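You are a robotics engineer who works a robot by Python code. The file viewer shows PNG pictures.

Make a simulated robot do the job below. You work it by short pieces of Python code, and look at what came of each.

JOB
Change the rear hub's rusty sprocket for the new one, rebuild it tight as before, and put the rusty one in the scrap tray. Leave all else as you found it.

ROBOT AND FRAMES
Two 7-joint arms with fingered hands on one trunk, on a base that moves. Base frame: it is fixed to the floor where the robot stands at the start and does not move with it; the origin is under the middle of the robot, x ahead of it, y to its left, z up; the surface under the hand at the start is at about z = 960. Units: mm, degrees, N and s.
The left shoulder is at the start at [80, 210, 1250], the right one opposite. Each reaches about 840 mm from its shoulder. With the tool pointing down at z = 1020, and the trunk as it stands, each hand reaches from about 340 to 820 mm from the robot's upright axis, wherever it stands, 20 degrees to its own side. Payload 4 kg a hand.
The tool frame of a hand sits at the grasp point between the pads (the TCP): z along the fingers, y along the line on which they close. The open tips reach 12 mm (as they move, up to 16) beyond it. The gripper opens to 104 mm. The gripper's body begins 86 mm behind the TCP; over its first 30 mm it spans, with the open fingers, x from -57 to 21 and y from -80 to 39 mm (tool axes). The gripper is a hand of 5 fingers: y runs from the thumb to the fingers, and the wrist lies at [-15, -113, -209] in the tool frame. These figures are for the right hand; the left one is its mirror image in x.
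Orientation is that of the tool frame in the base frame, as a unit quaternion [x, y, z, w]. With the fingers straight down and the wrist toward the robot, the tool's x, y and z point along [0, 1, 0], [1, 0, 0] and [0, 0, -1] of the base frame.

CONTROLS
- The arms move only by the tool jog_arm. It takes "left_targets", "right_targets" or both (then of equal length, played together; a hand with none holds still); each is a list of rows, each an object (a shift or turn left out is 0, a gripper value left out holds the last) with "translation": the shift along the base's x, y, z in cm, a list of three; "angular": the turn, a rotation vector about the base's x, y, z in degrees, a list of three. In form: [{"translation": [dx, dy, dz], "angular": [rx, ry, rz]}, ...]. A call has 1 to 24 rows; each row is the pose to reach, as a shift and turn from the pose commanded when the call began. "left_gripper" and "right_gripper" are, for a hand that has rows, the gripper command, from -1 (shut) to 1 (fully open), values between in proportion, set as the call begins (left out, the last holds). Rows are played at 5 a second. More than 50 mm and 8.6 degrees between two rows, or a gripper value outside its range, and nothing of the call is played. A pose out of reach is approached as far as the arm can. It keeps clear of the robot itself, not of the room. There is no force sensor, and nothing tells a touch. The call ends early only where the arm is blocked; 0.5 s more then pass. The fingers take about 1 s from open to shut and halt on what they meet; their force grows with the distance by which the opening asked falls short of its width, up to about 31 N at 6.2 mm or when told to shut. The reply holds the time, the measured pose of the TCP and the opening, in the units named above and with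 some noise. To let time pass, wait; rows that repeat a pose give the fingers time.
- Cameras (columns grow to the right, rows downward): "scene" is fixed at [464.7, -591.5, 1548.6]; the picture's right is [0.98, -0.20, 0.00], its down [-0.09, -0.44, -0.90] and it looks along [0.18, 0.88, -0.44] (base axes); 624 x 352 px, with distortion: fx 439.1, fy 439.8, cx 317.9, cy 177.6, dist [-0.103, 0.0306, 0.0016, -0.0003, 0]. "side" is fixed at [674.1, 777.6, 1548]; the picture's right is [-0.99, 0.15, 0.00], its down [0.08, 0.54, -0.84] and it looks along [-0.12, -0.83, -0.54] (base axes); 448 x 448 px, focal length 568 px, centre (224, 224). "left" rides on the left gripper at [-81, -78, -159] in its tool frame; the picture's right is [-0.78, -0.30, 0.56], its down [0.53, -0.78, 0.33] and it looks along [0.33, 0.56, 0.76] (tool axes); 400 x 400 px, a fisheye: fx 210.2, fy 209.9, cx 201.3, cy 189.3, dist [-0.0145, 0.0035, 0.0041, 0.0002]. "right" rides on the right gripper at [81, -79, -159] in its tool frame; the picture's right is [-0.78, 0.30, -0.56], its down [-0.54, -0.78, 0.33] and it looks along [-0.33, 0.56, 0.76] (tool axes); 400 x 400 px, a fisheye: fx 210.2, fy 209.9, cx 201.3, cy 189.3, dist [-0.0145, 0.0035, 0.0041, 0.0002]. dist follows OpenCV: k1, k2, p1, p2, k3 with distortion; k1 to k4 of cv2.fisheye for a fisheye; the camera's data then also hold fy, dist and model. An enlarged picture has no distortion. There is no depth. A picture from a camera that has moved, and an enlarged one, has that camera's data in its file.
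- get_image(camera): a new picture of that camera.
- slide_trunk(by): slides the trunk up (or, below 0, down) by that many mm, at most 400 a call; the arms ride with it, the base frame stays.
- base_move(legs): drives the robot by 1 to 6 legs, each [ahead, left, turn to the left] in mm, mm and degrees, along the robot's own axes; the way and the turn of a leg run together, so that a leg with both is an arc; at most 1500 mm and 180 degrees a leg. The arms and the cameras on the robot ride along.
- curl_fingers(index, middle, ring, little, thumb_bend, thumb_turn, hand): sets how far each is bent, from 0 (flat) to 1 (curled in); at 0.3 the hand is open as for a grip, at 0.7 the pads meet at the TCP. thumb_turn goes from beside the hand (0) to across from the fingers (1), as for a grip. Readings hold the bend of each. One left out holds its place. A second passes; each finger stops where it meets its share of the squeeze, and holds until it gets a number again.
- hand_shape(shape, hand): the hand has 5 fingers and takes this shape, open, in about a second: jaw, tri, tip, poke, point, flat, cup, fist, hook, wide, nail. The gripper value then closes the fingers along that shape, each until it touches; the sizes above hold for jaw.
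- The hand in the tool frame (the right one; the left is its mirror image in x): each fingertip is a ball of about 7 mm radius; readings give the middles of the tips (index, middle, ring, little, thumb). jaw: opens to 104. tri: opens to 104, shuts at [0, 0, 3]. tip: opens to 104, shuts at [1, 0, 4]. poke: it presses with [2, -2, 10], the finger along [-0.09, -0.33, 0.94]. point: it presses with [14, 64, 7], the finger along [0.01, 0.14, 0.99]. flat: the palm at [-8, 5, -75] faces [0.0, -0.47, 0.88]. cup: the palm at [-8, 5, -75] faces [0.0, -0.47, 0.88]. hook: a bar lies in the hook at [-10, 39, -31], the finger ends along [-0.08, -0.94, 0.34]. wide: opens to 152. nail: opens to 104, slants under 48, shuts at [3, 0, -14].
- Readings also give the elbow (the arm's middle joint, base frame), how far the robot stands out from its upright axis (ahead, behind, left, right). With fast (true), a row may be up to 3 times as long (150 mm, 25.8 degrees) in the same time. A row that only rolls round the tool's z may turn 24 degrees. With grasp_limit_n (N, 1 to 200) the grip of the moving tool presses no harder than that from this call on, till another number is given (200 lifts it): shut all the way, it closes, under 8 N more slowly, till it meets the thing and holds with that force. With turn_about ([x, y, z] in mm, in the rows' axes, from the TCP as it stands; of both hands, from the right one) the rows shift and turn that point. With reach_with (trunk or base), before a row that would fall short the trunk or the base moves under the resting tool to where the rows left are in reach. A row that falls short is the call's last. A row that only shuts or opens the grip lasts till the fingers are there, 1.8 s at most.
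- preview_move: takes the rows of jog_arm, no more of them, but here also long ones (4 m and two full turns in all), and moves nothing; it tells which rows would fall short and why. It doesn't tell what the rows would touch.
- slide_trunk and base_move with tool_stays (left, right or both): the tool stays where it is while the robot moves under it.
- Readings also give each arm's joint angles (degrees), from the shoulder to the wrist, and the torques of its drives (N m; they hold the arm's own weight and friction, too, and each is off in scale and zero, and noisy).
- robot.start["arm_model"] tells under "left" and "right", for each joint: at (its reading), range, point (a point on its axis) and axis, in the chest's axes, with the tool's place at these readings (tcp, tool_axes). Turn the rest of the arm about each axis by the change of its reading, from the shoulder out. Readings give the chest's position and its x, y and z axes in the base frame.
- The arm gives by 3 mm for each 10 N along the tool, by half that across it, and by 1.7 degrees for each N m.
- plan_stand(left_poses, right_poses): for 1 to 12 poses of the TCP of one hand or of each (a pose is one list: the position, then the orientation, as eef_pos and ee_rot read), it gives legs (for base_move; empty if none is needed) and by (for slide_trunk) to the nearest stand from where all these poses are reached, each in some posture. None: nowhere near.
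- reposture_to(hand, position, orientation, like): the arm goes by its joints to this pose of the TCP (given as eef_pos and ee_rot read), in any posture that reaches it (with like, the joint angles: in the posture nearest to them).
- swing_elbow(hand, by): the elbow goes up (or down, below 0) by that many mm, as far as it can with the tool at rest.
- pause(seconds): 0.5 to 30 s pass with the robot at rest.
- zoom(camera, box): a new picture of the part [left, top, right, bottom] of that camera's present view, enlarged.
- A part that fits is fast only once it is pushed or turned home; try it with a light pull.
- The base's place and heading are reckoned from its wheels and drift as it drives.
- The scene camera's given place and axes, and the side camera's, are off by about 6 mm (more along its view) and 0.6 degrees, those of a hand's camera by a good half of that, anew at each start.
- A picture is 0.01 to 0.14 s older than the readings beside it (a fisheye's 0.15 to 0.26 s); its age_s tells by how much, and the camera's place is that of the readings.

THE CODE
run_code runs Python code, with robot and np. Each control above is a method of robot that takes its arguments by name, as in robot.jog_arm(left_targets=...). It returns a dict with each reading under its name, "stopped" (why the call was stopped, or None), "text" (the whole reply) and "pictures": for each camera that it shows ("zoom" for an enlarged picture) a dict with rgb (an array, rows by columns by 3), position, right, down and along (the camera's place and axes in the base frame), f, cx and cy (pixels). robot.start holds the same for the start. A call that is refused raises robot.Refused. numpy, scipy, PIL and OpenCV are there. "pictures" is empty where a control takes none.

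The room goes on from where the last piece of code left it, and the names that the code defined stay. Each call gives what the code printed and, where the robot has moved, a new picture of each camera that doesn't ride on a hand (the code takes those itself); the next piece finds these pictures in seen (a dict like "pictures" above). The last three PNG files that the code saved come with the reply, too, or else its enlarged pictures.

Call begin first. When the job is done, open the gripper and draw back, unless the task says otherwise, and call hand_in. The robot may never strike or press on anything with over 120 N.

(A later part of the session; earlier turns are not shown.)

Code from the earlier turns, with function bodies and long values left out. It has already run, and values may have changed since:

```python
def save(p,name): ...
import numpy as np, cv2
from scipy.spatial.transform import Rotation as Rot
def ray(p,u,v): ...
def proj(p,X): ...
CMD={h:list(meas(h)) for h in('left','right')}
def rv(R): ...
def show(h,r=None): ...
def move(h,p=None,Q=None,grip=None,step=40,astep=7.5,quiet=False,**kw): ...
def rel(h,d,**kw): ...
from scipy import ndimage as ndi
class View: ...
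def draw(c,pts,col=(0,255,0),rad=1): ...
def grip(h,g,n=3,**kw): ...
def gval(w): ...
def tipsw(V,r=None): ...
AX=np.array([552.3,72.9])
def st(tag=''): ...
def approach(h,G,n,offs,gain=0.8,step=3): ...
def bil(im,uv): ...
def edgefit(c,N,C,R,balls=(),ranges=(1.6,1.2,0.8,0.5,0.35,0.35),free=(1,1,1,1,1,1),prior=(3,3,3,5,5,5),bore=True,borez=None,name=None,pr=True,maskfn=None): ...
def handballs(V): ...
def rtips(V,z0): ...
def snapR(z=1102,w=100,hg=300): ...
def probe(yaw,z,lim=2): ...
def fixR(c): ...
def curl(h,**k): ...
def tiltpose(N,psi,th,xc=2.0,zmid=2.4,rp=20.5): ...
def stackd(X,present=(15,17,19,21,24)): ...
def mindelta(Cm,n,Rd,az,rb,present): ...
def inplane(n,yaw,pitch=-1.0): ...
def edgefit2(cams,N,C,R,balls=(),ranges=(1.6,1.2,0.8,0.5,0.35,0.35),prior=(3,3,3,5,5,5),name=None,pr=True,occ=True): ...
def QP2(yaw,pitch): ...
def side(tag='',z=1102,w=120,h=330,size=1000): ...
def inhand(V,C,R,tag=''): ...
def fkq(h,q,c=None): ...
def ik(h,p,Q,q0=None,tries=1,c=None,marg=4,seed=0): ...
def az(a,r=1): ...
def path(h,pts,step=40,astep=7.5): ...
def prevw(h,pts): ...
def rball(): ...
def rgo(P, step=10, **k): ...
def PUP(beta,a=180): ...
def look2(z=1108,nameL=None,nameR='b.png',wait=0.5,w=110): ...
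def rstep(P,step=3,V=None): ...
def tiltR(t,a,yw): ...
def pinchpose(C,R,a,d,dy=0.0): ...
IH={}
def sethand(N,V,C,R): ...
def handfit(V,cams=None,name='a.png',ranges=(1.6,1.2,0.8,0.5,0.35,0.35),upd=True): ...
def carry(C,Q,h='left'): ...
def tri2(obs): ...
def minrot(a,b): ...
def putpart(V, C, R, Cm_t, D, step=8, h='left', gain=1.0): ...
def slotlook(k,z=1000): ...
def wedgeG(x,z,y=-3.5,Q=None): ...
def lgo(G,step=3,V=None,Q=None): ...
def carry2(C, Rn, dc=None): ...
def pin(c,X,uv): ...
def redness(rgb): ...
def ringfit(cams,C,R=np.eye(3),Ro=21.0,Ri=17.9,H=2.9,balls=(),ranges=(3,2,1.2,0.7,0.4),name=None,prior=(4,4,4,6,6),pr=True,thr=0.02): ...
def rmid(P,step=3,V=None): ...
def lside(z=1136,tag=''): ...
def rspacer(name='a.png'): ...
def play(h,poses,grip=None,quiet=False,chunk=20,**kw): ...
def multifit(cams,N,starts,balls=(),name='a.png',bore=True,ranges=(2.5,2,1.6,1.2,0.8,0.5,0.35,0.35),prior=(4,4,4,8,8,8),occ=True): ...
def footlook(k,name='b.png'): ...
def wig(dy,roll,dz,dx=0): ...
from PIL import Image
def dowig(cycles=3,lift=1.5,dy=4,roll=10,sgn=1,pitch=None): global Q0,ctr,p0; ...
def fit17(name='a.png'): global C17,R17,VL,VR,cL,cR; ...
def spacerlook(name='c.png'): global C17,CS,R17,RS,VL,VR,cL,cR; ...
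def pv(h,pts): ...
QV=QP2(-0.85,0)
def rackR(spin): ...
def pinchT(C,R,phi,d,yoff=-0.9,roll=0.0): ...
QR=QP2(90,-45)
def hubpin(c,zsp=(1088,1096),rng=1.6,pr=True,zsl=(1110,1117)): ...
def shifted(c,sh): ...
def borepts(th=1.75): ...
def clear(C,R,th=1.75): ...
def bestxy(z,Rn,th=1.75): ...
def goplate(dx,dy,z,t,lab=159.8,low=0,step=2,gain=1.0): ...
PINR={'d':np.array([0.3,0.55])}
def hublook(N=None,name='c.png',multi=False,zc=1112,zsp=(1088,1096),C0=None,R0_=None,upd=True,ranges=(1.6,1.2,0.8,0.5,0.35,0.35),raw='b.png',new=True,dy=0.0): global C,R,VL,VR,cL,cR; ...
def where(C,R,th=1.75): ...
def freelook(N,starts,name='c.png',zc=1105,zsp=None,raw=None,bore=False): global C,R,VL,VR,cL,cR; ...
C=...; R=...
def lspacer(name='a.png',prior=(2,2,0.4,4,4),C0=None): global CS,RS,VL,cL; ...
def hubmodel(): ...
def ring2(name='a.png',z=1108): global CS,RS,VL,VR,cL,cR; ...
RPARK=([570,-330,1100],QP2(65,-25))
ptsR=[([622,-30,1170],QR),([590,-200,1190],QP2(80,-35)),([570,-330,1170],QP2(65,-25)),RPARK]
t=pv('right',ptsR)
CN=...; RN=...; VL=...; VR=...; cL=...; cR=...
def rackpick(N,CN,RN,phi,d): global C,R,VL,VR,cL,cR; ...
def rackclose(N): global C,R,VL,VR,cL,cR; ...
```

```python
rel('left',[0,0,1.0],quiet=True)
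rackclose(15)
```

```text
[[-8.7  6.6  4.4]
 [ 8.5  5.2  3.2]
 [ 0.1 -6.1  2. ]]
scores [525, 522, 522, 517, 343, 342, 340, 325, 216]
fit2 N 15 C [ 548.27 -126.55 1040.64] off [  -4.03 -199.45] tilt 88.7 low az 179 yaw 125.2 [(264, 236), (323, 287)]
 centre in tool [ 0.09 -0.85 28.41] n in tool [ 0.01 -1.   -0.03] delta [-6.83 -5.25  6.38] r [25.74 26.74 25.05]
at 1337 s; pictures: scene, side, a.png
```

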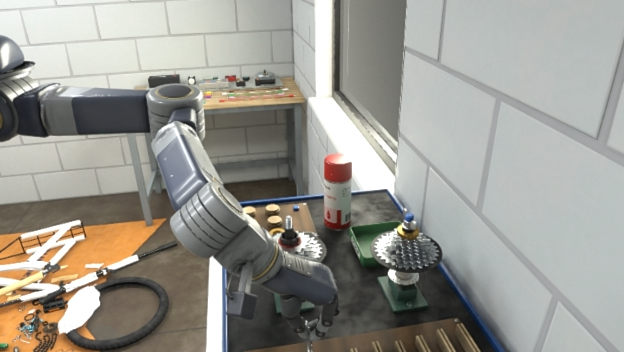

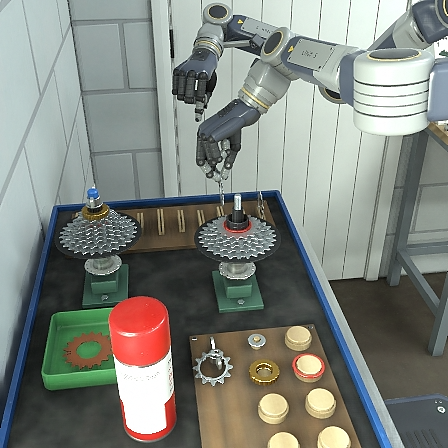

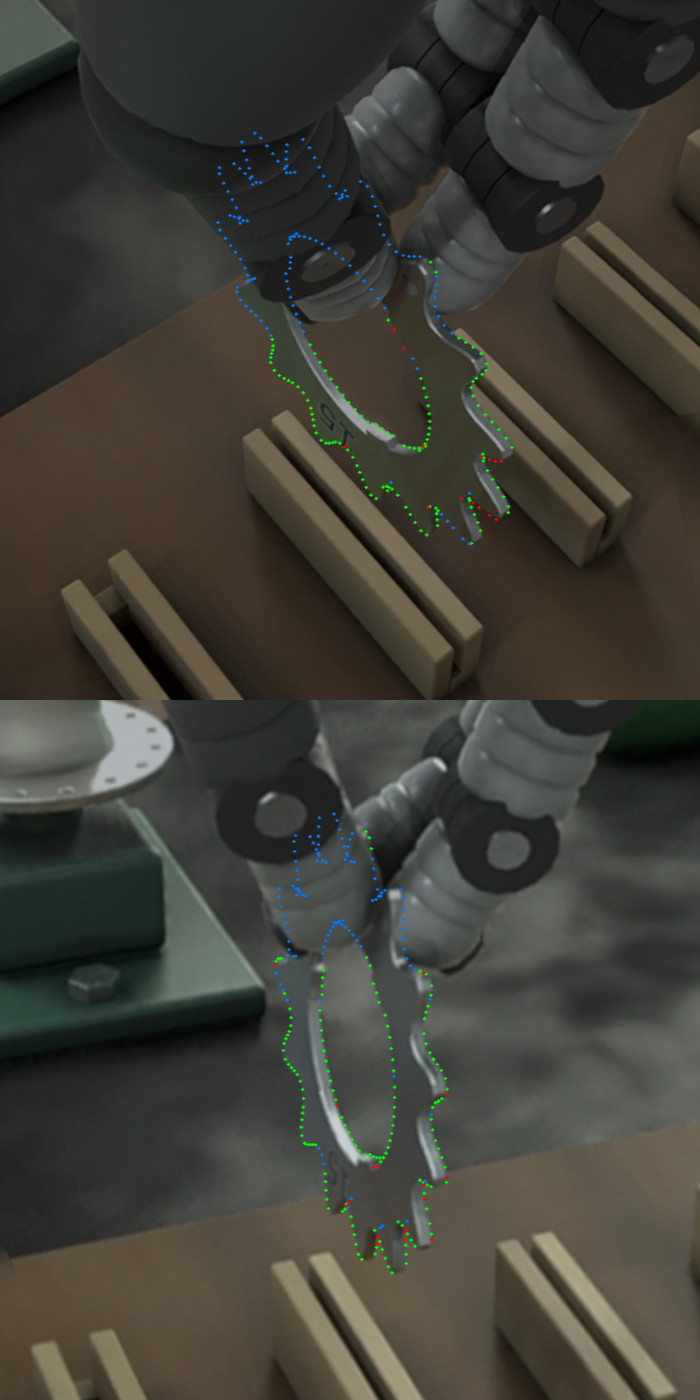

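```python
SLV=np.array([0.1,0.7])
def hubpin(c,zsp=(1091,1098),rng=1.2,pr=True,zsl=(1110,1117)):
    g=ndi.gaussian_filter(np.log(c['rgb'].astype(float).mean(2)+20),1.2); gy,gx=np.gradient(g)
    o=c['position']; a0=np.degrees(np.arctan2(o[1]-AX[1],o[0]-AX[0])); X=[];Tn=[];Wt=[]
    for s in(-1,1):
        for z in np.linspace(*zsl,10): X.append([*(AX+SLV+8.4*az(a0+s*87)[:2]),z]); Tn.append([0,0,1]); Wt.append(0.7)
        for z in np.linspace(1135,1138,4): X.append([*(AX+4.7*az(a0+s*88)[:2]),z]); Tn.append([0,0,1]); Wt.append(0.7)
    for a in np.arange(0,360,8):
        cs=np.cos(np.radians(a-a0))
        if cs<-0.3: X.append([*(AX+3.72*az(a)[:2]),1140.1]); Tn.append(az(a+90)); Wt.append(0.9)
        if -0.8<cs<-0.2: X.append([*(AX+SLV+8.1*az(a)[:2]),1117.8]); Tn.append(az(a+90)); Wt.append(0.9)
    for k in range(9):
        for s in(-1,1):
            a=-90.2+40*k+20+s*8.8
            if np.cos(np.radians(a-a0))>0.15 and zsp:
                for z in np.linspace(*zsp,6): X.append([*(AX+17.05*az(a)[:2]),z]); Tn.append([0,0,1]); Wt.append(1)
    X=np.array(X);Tn=np.array(Tn,float);Wt=np.array(Wt); uv=proj(c,X); t=proj(c,X+0.1*Tn)-uv; nn=np.c_[t[:,1],-t[:,0]]; nn/=np.linalg.norm(nn,axis=1)[:,None]
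    ppm=c['f']/np.linalg.norm(o-[*AX,1110]); best=(-1,0,0); S=np.arange(-rng*ppm,rng*ppm,0.5)
    for dx in S:
        q=uv[None]+np.c_[np.full(len(S),dx),S][:,None]
        v=np.abs(ndi.map_coordinates(gx,[q[...,1],q[...,0]],order=1)*nn[:,0]+ndi.map_coordinates(gy,[q[...,1],q[...,0]],order=1)*nn[:,1])
        sc=(np.sqrt(v)*Wt).sum(1); j=sc.argmax()
        if sc[j]>best[0]: best=(sc[j],dx,S[j])
    d=np.array(best[1:])/ppm; sh=-(d[0]*np.array(c['right'])+d[1]*np.array(c['down'])); PINR['last']=d
    if pr: print(' pin',d.round(2))
    return sh
def tohub(Rn,zlow=1112):
    global VL,VR
    pA,QA=carry2([AX[0],AX[1],1168],Rn,dc=np.array([-1.5,2.0,-0.8]))
    p=CMD['left'][0]
    pts=[([p[0],-127,1140],QV),([510,-40,1210],QP2(-50,0)),([495,30,1230],QP2(-100,10)),([495,60,1230],QP2(-140,35)),([500,75,1200],PUP(30,180)),(pA,QA)]
    play('left',path('left',pts[:3],step=30,astep=6),quiet=True)
    t=pv('left',pts[3:]+[carry2([AX[0],AX[1],1100],Rn)]); assert 'every row' in t,t
    play('left',path('left',pts[3:],step=30,astep=6),quiet=True)
    VL=View('left').loc(False); C=VL.p+VL.R@IH['C']; print('over axle',C[:2]-AX,C[2]); save(VL.up(C,100,600),'a.png'); return C
C=tohub(tiltR(15,0,-0.2))
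ROBS=([615,20,1100],QR)
ptsR=[([570,-330,1170],QP2(65,-25)),([590,-200,1190],QP2(80,-35)),([620,-30,1160],QR),ROBS]
play('right',path('right',ptsR,step=35),quiet=True)
```

```text
over axle [ 1.04 -0.34] 1168.4848113316727
at 1352 s; pictures: scene, side, a.png
```

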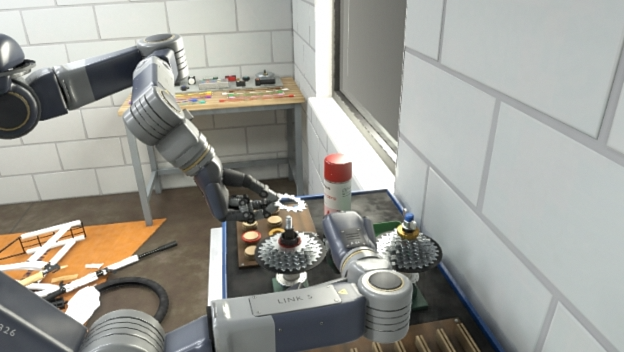

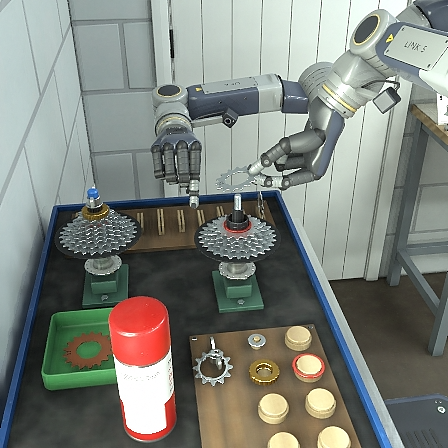

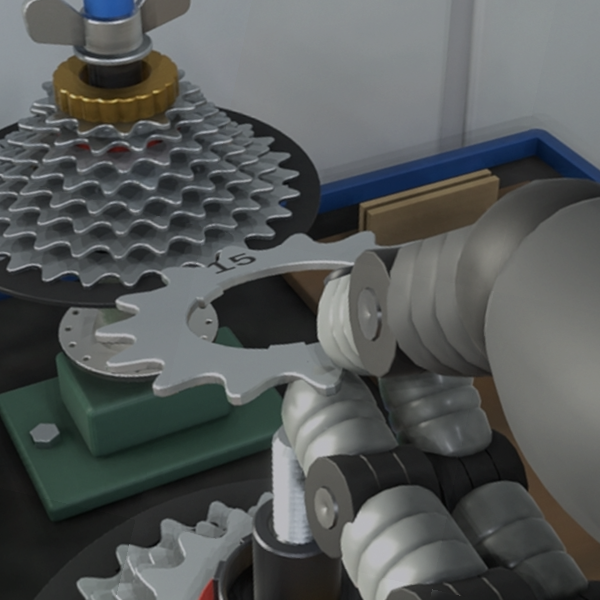

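```python
rel('left',[-0.5,0.3,-30],step=8,quiet=True); rel('left',[0,0,-26],step=6,quiet=True)
VR=View('right').loc(False); cR=VR.up([*AX,1112],100,900,hgt=660); hubpin(cR); PINR['d']=PINR['last']; PINR['along']=0; print(len(VR.obs))
d=shifted(cR,hubpin(cR)); d['rgb']=cR['rgb'].copy(); draw(d,hubmodel(),(0,255,0)); save(d,'a.png')
C,R=hublook(multi=True,raw=None,zsp=(1091,1098)); where(C,R)
C1,R1=edgefit2([cL],15,C,R,balls=handballs(VL),ranges=(0.8,0.5,0.35,0.35),prior=(0.5,3,0.5,2,2,3))
C2,R2=edgefit2([cR],15,C,R,balls=handballs(VL),ranges=(0.8,0.5,0.35,0.35),prior=(3,3,3,3,3,3))
```

```text
pin [ 0.19 -0.87]
0
 pin [ 0.19 -0.87]
 pin [-0.19  0.37]
scores [356, 356, 346, 269, 241, 198, 174, 170]
fit2 N 15 C [ 553.79   72.84 1111.18] off [ 1.49 -0.06] tilt 14.7 low az 6 yaw -0.9 [(200, 124), (332, 232)]
 centre in tool [-0.52  0.31 30.54] n in tool [-0.02 -1.   -0.04] delta [-5.21 -5.02  7.26] r [27.95 28.42 27.39]
clear 3.98
[]
fit2 N 15 C [ 553.84   73.38 1111.76] off [1.54 0.48] tilt 14.8 low az 8 yaw 0.5 [(231, 205)]
fit2 N 15 C [ 553.16   73.44 1111.15] off [0.86 0.54] tilt 14.9 low az 7 yaw 0.7 [(344, 298)]
at 1356 s; pictures: scene, side, a.png, c.png
```

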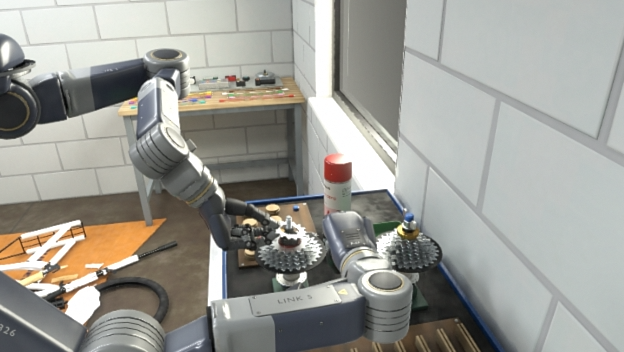

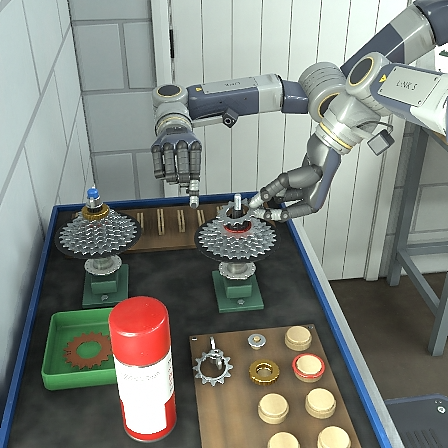

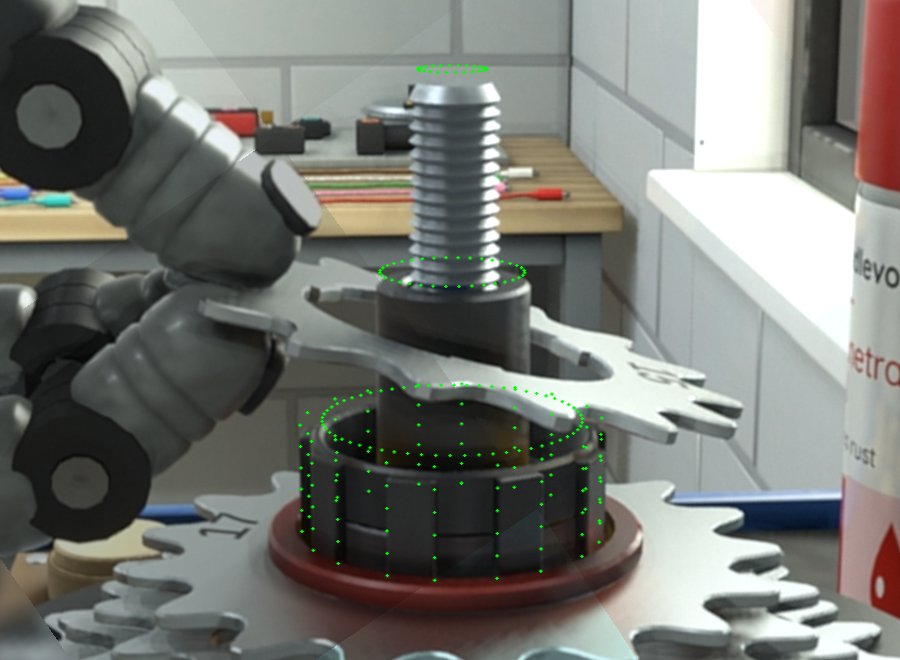

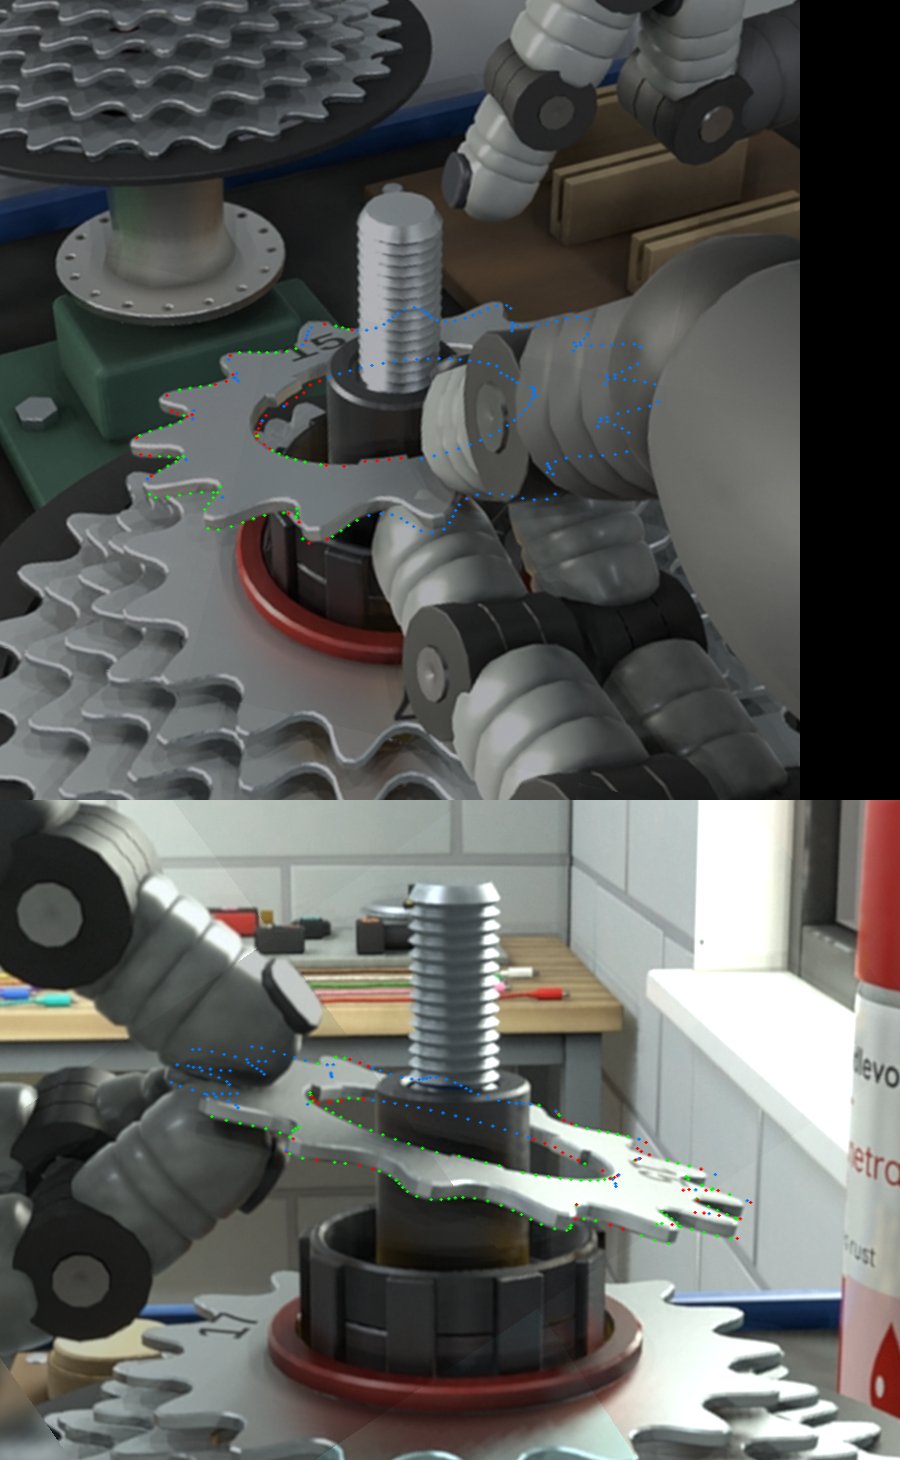

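```python
PINR['d']=np.array([0.19,0.57]); PINR['along']=2.0
IH['C']=np.array([0,0,28.6])
C,R=hublook(multi=True,raw=None,zsp=(1091,1098)); where(C,R)
d=dict(cR); d['rgb']=cR['rgb'].copy(); draw(d,hubmodel(),(0,255,0)); save(d,'a.png')
d=dict(cL); d['rgb']=cL['rgb'].copy(); draw(d,hubmodel(),(0,255,0)); save(d,'b.png')
C1,R1=edgefit2([cL],15,C,R,balls=handballs(VL),ranges=(0.8,0.5,0.35,0.35),prior=(0.5,3,0.5,2,2,3))
C2,R2=edgefit2([cR],15,C,R,balls=handballs(VL),ranges=(0.8,0.5,0.35,0.35),prior=(3,3,3,3,3,3))
for t in (15,17):
    print(t,[(z,tuple(map(float,bestxy(z,tiltR(t,0,-0.2))))) for z in (1106,1105,1104,1103,1102,1101)])
```

```text
pin [-0.26  0.37]
scores [464, 460, 449, 229, 206, 195, 174, 164]
fit2 N 15 C [ 552.93   73.75 1112.52] off [0.63 0.85] tilt 14.8 low az 7 yaw 0.9 [(231, 190), (335, 260)]
 centre in tool [-1.43 -0.75 29.32] n in tool [-0.02 -1.   -0.04] delta [-6.34 -6.24  6.09] r [26.55 27.58 26.24]
clear 5.29
[]
fit2 N 15 C [ 552.98   73.69 1112.44] off [0.68 0.79] tilt 14.9 low az 8 yaw 0.6 [(228, 206)]
fit2 N 15 C [ 552.98   71.8  1113.  ] off [ 0.68 -1.1 ] tilt 14.9 low az 7 yaw 0.8 [(346, 298)]
15 [(1106, (1.57, 3.0, 0.6)), (1105, (1.41, 3.0, 0.2)), (1104, (1.15, 3.0, -0.2)), (1103, (0.48, 3.0, -0.6)), (1102, (0.29, 0.7, -0.2)), (1101, (0.17, 0.6, -0.2))]
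17 [(1106, (1.41, 3.0, 0.6)), (1105, (1.26, 3.0, 0.2)), (1104, (1.09, 3.0, 0.0)), (1103, (0.46, 3.0, -0.6)), (1102, (0.21, 0.8, 0.0)), (1101, (0.09, 0.7, -0.2))]
at 1356 s; pictures: scene, side, c.png, a.png, b.png
```

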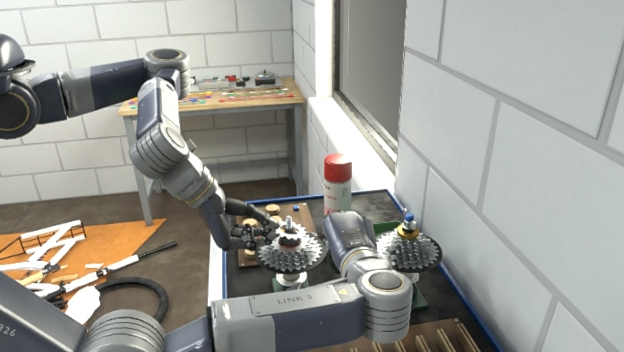

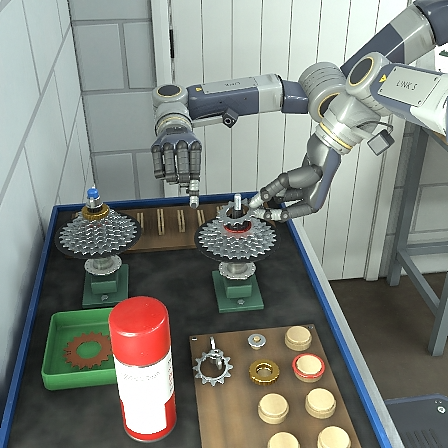

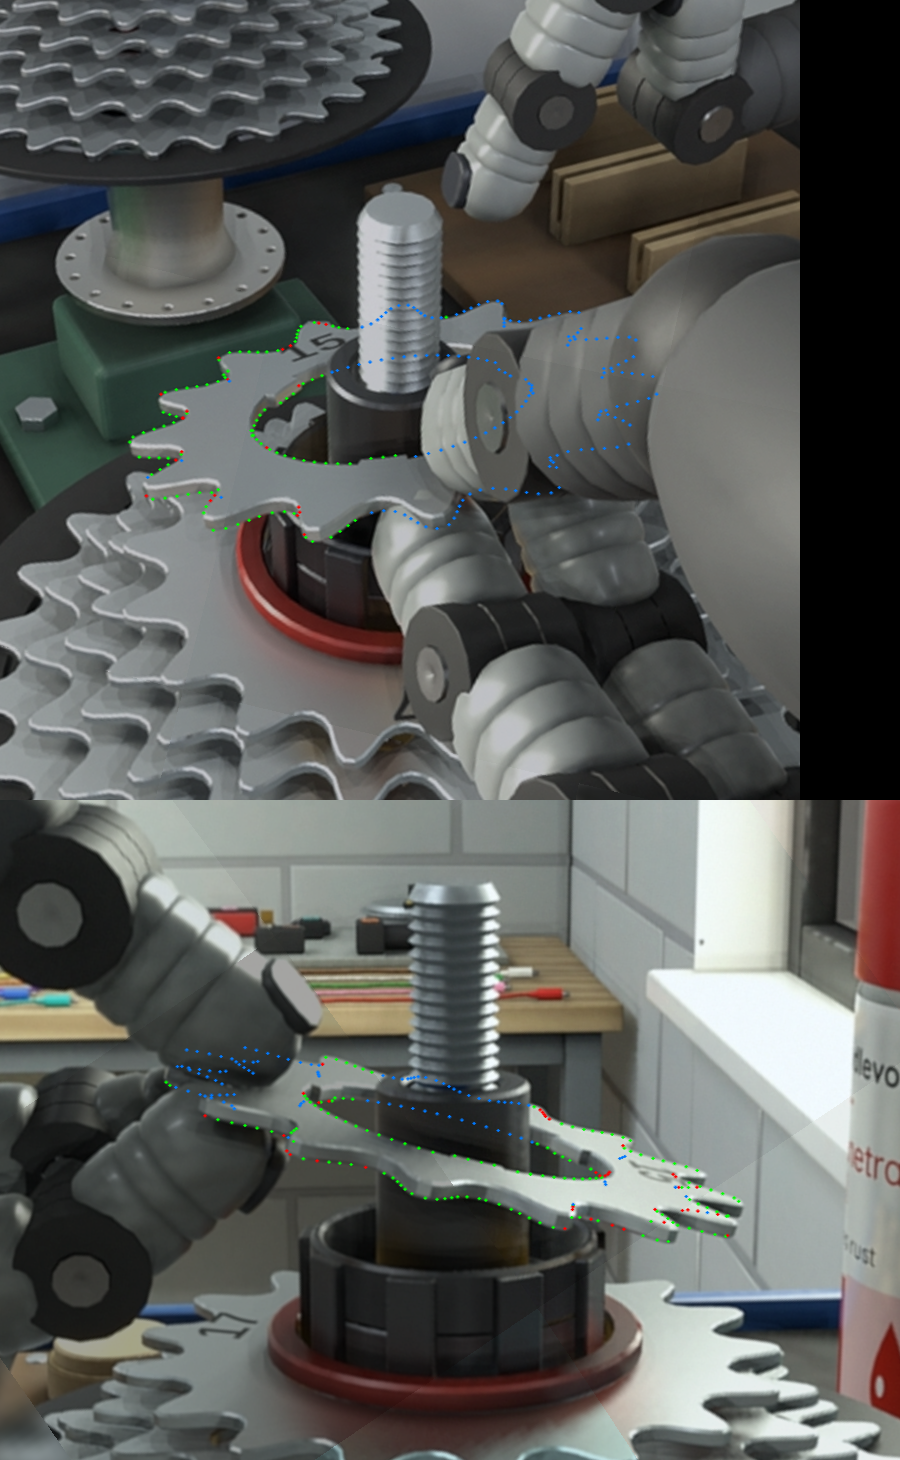

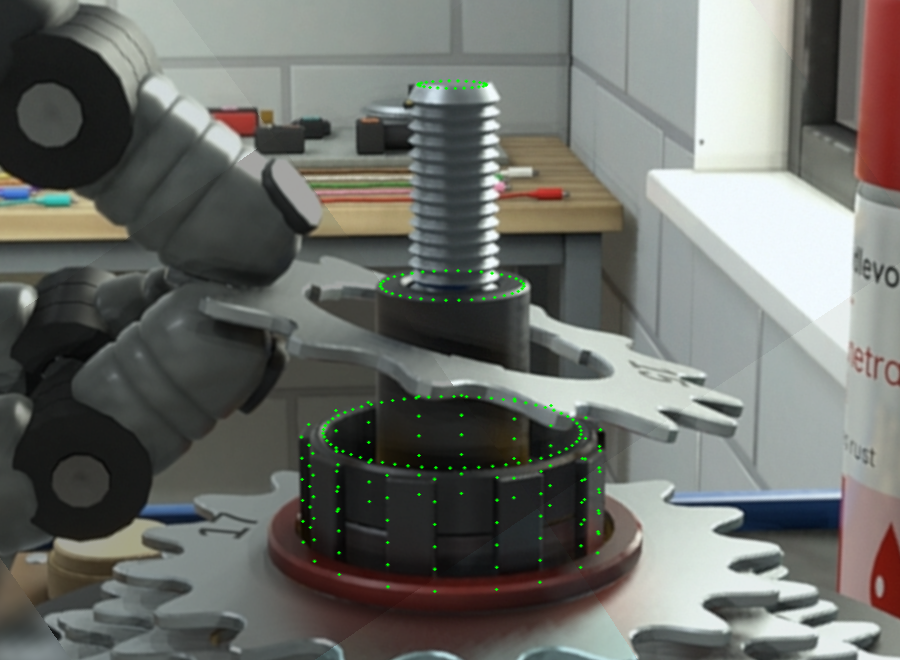

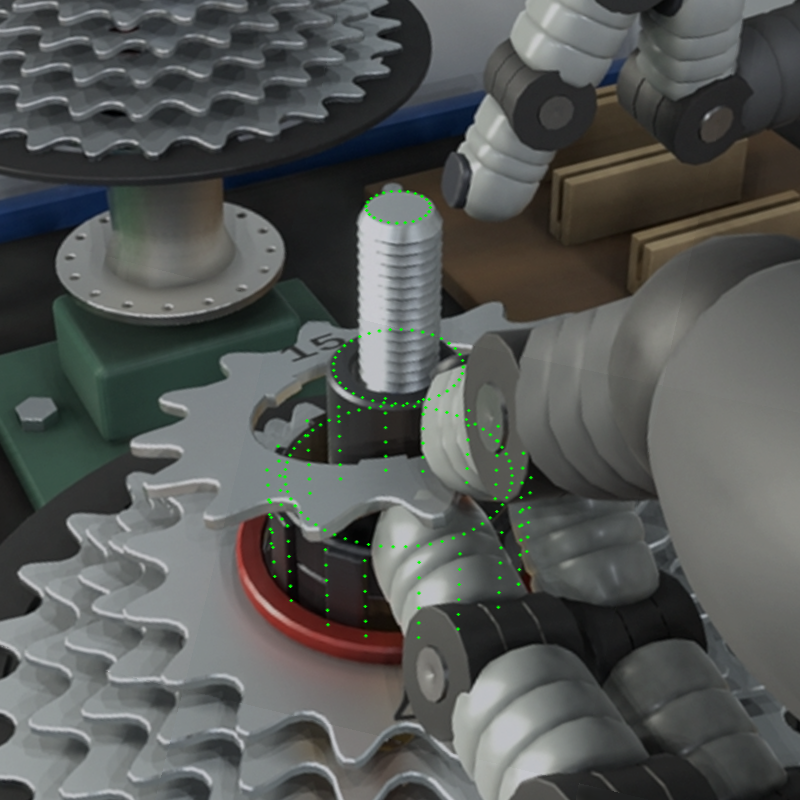

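```python
PINR['along']=0.7
def ony(c,u,v,y):
    o,d=ray(c,u,v); return o+d*(y-o[1])/d[1]
T=tipsw(VL); print(T[[0,1,4]]-[*AX,0], VL.p-[*AX,0], rv(VL.R@PUP(0,180).T))
Km=ony(cR,80,481,T[1][1]-7.5); Ki=ony(cL,432,675,T[0][1]+7.5)
print('mid DIP',Km-[*AX,0],VL.R.T@(Km-VL.p),'idx DIP',Ki-[*AX,0],VL.R.T@(Ki-VL.p))
print('radius',np.linalg.norm(ony(cR,80,543,Km[1])-Km))
c=VR.up([AX[0]-35,AX[1],1100],130,1000,hgt=700); save(c,'a.png')
```

```text
[[ -25.61    9.07 1111.69]
 [ -26.23   -8.61 1112.53]
 [ -23.4     0.18 1124.25]] [ -27.89   -0.22 1119.45] [-0.53 16.81 -0.71]
mid DIP [ -40.2   -16.11 1101.09] [15.83 21.25 -6.26] idx DIP [ -39.77   16.57 1107.42] [-16.79  14.83  -8.11]
radius 6.776911849651005
at 1356 s; pictures: a.png
```

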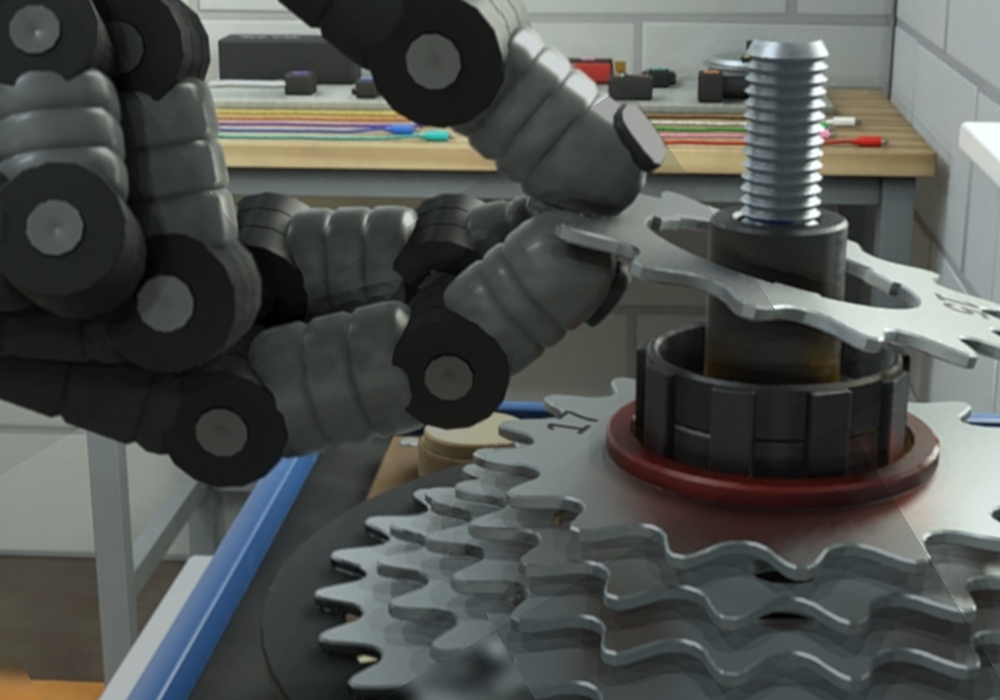

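```python
goplate(1.3,0,1107.8,16.5,lab=-0.2)
C,R=hublook(multi=True,raw=None,zsp=(1091,1098),name=None); where(C,R)
for k in range(3):
    if abs(C[1]-AX[1])<0.35 and abs(C[0]-AX[0]-1.3)<0.5: break
    goplate(1.3,0,1107.5,16.5,lab=-0.2,gain=0.6)
    C,R=hublook(multi=True,raw=None,zsp=(1091,1098),name=None); where(C,R)
goplate(1.2,0,1104.8,16.5,lab=-0.2,step=1.4)
C,R=hublook(multi=True,raw=None,zsp=(1091,1098)); where(C,R)
```

```text
pin [0.18 0.06]
scores [465, 465, 464, 275, 256, 193, 192, 183]
fit2 N 15 C [ 554.5    73.2  1107.48] off [2.2 0.3] tilt 16.5 low az 1 yaw -0.4 [(223, 178), (340, 287)]
 centre in tool [-1.46 -0.71 29.42] n in tool [-0.02 -1.   -0.04] delta [-6.29 -6.19  6.13] r [26.64 27.68 26.34]
clear 0.89
[]
 pin [-0.01  0.06]
scores [491, 489, 489, 487, 246, 215, 195, 173]
fit2 N 15 C [ 553.89   73.73 1107.25] off [1.59 0.83] tilt 16.5 low az -3 yaw 0.1 [(223, 200), (335, 290)]
 centre in tool [-1.31 -0.73 29.47] n in tool [-0.01 -1.   -0.04] delta [-6.45 -5.75  6.13] r [26.7  27.93 26.38]
clear 0.64
[]
 pin [-0.01  0.31]
scores [452, 451, 450, 281, 270, 215, 205, 177]
fit2 N 15 C [ 553.08   72.61 1107.81] off [ 0.78 -0.29] tilt 16.7 low az -5 yaw -0.4 [(220, 172), (330, 279)]
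 centre in tool [-1.26 -0.62 29.13] n in tool [ 0.01 -1.   -0.04] delta [-6.53 -5.49  5.91] r [26.34 27.62 25.56]
clear 0.56
[]
 pin [-0.38  0.18]
scores [405, 404, 399, 251, 250, 204, 183, 178]
fit2 N 15 C [ 553.31   72.98 1107.94] off [1.01 0.08] tilt 16.5 low az -0 yaw 0.4 [(223, 145), (318, 252)]
 centre in tool [-1.48 -0.75 29.05] n in tool [ 0.01 -1.   -0.04] delta [-6.65 -5.59  5.79] r [26.2  27.62 25.49]
clear 0.73
[]
 pin [0.06 0.06]
scores [448, 445, 445, 257, 243, 183, 174, 174]
fit2 N 15 C [ 554.05   72.6  1104.2 ] off [ 1.75 -0.3 ] tilt 16.5 low az -0 yaw 0.0 [(203, 169), (315, 277)]
 centre in tool [-1.55 -0.55 29.31] n in tool [ 0.02 -1.   -0.04] delta [-6.41 -5.28  6.07] r [26.43 27.91 25.73]
clear 0.21
[(19.0, 17.26, 1098.99, 0.21), (20.0, 17.26, 1099.02, 0.43)]
at 1362 s; pictures: scene, side, c.png
```

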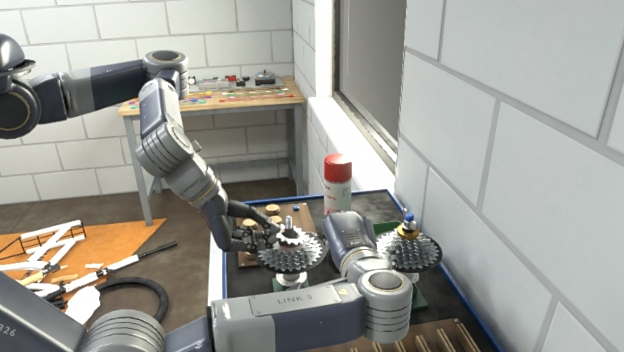

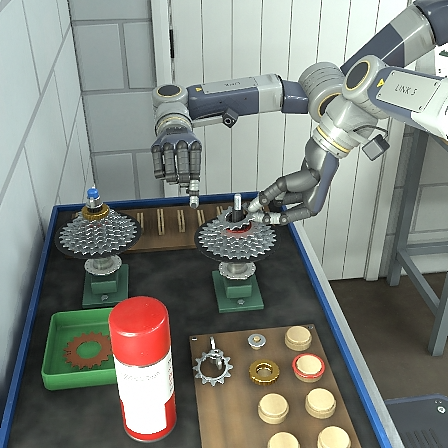

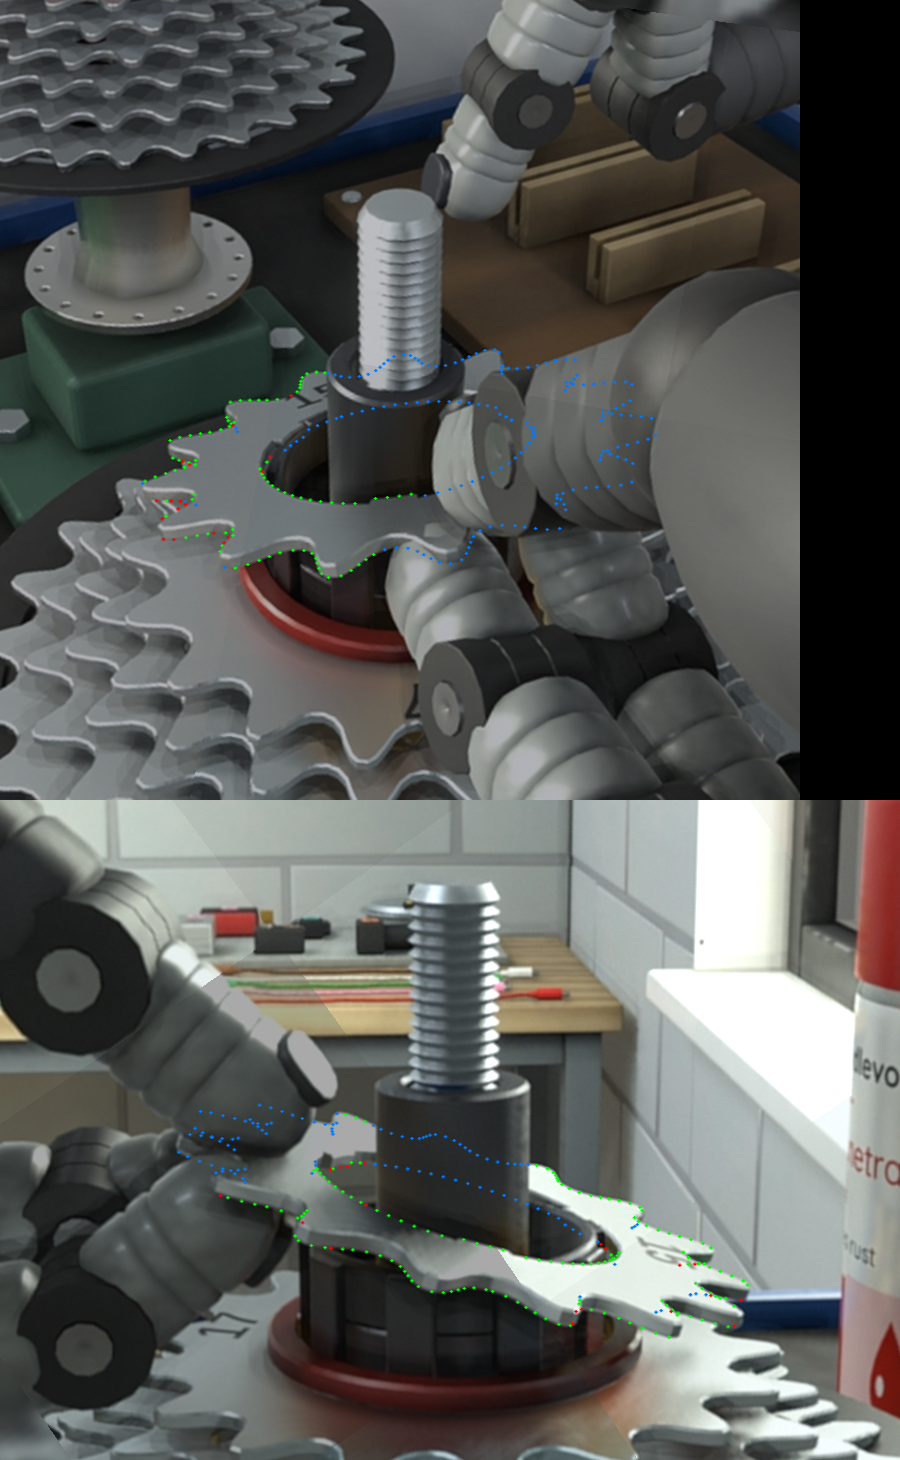

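```python
goplate(0.6,-0.1,1102.7,16.0,lab=-0.2,step=1.2)
C,R=hublook(multi=True,raw=None,zsp=(1091,1098)); where(C,R)
```

```text
pin [0.18 1.  ]
scores [457, 456, 456, 249, 223, 187, 178, 171]
fit2 N 15 C [ 552.82   73.04 1103.38] off [0.52 0.14] tilt 14.4 low az 0 yaw -0.6 [(206, 171), (323, 284)]
 centre in tool [-1.22 -1.14 29.52] n in tool [ 0.02 -1.   -0.06] delta [-6.44 -5.24  6.08] r [26.89 28.14 25.82]
clear 0.23
[(-40.0, 17.4, 1098.29, 0.35), (-20.0, 17.29, 1097.55, 0.24), (0.0, 17.28, 1097.27, 0.36), (0.0, 17.28, 1097.27, 0.23), (21.0, 16.22, 1097.82, 0.42)]
at 1363 s; pictures: scene, side, c.png
```

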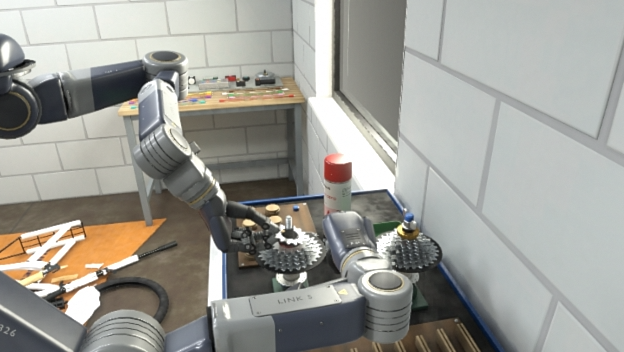

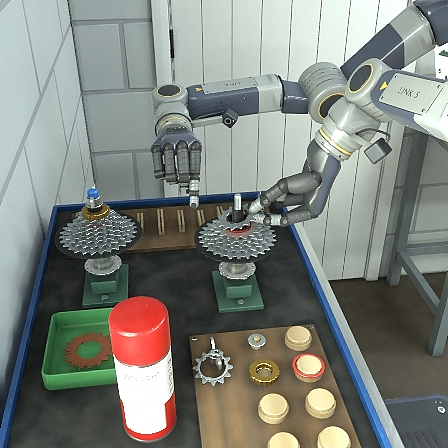

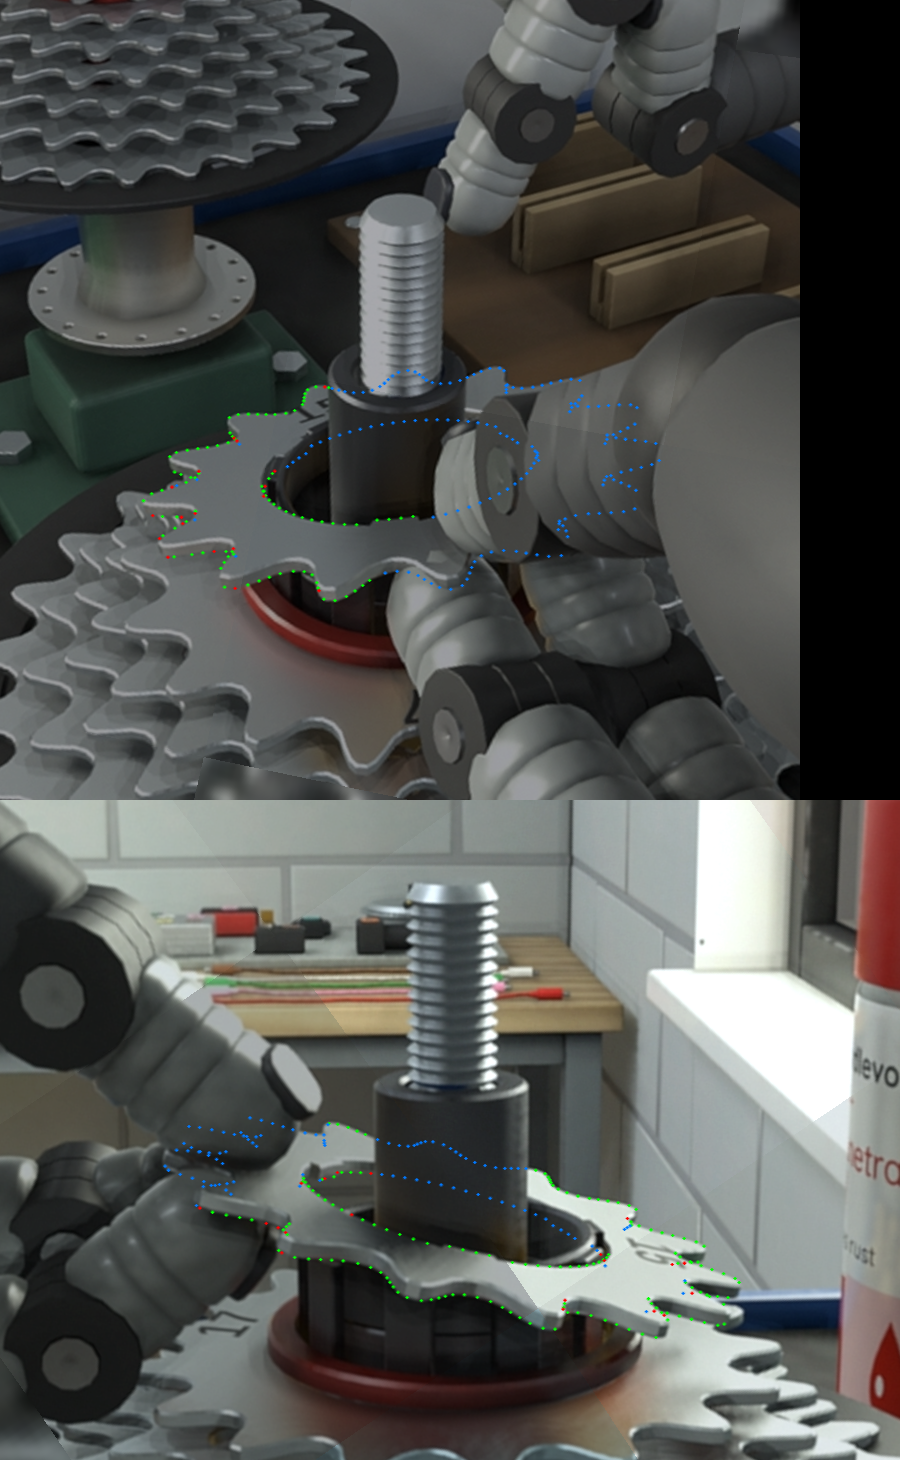

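```python
def release(up=2.2,back=14,w=7):
    p,Q=CMD['left']
    play('left',[(p+[0,0,up*0.35],Q),(p+[0,0,up*0.75],Q)]+[(p+[0,0,up],Q)]*2,grip=gval(w),quiet=True); st()
    V=View('right').loc(False); a=V.up([*AX,1100],90,700,hgt=480)['rgb']
    rel('left',[-back,0,0],step=3,quiet=True)
    V=View('right').loc(False); b=V.up([*AX,1100],90,700,hgt=480)['rgb']; Image.fromarray(np.vstack([a,b])).save('b.png')
release()
```

```text
pos [ 524.1   73.4 1113.2] err [ 2.04 -1.98  2.08] rot [-0.11  0.4   0.05] w 6.1 [[-9.0, 10.3, 4.9], [7.6, 10.0, 4.4], [0.3, -9.7, 2.9]] F [ 1.96  0.02 -2.51] t7 -0.05
at 1367 s; pictures: scene, side, b.png
```

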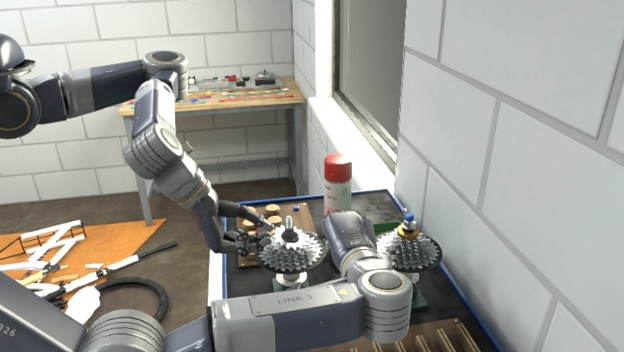

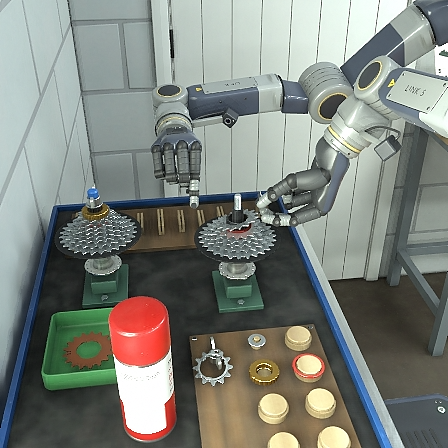

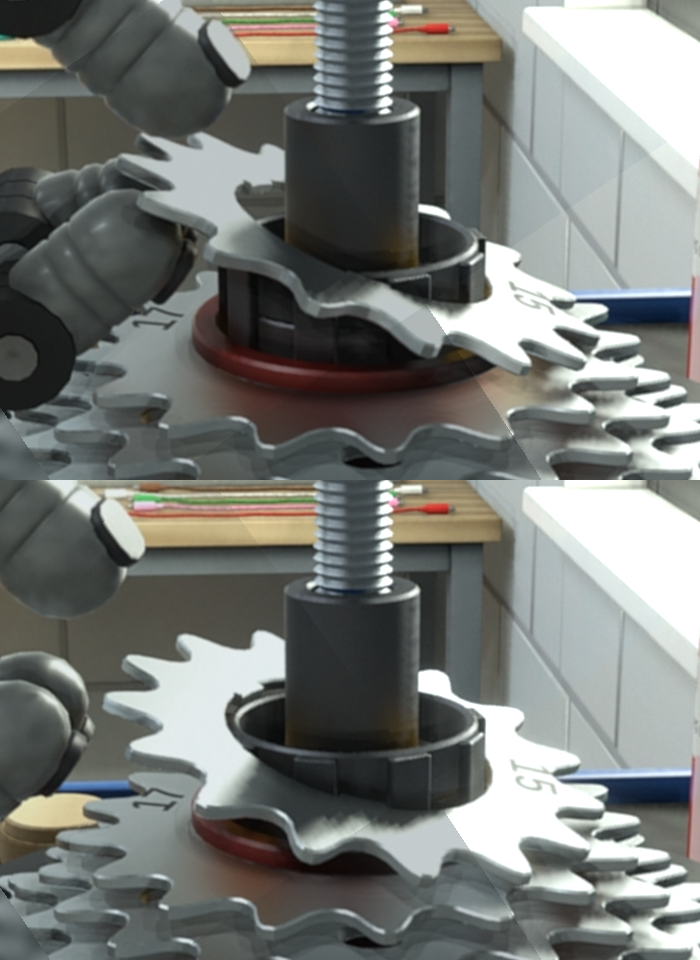

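```python
C,R=freelook(15,[(np.array([AX[0]+.8,AX[1],z]),tiltR(t,a,-0.2)) for z in (1096.5,1098) for t in (14,17) for a in (-45,-30,-15)],zsp=(1092,1096))
```

```text
pin [-0.21  0.1 ]
scores [441, 438, 437, 437, 437, 437, 292, 291, 220, 217, 216, 214]
fit2 N 15 C [ 553.14   72.77 1097.94] off [ 0.84 -0.13] tilt 16.5 low az -33 yaw -2.2 [(210, 167), (328, 270)]
label az -1.1 clear -0.15
[(-160.0, 17.03, 1099.35, 0.31), (-158.0, 16.9, 1100.12, -0.15), (-120.0, 17.4, 1096.06, 0.41), (-100.0, 16.23, 1094.47, 0.2), (-82.0, 16.17, 1093.21, 0.37), (-60.0, 17.25, 1091.79, 0.2), (-40.0, 17.25, 1091.25, 0.37), (-39.0, 17.26, 1091.24, 0.21), (18.0, 17.05, 1095.05, -0.0), (98.0, 17.29, 1100.68, 0.24), (137.0, 15.66, 1100.92, -0.08), (156.0, 15.56, 1100.89, -0.11), (178.0, 16.8, 1100.57, 0.07)]
at 1368 s; pictures: scene, side, c.png
```

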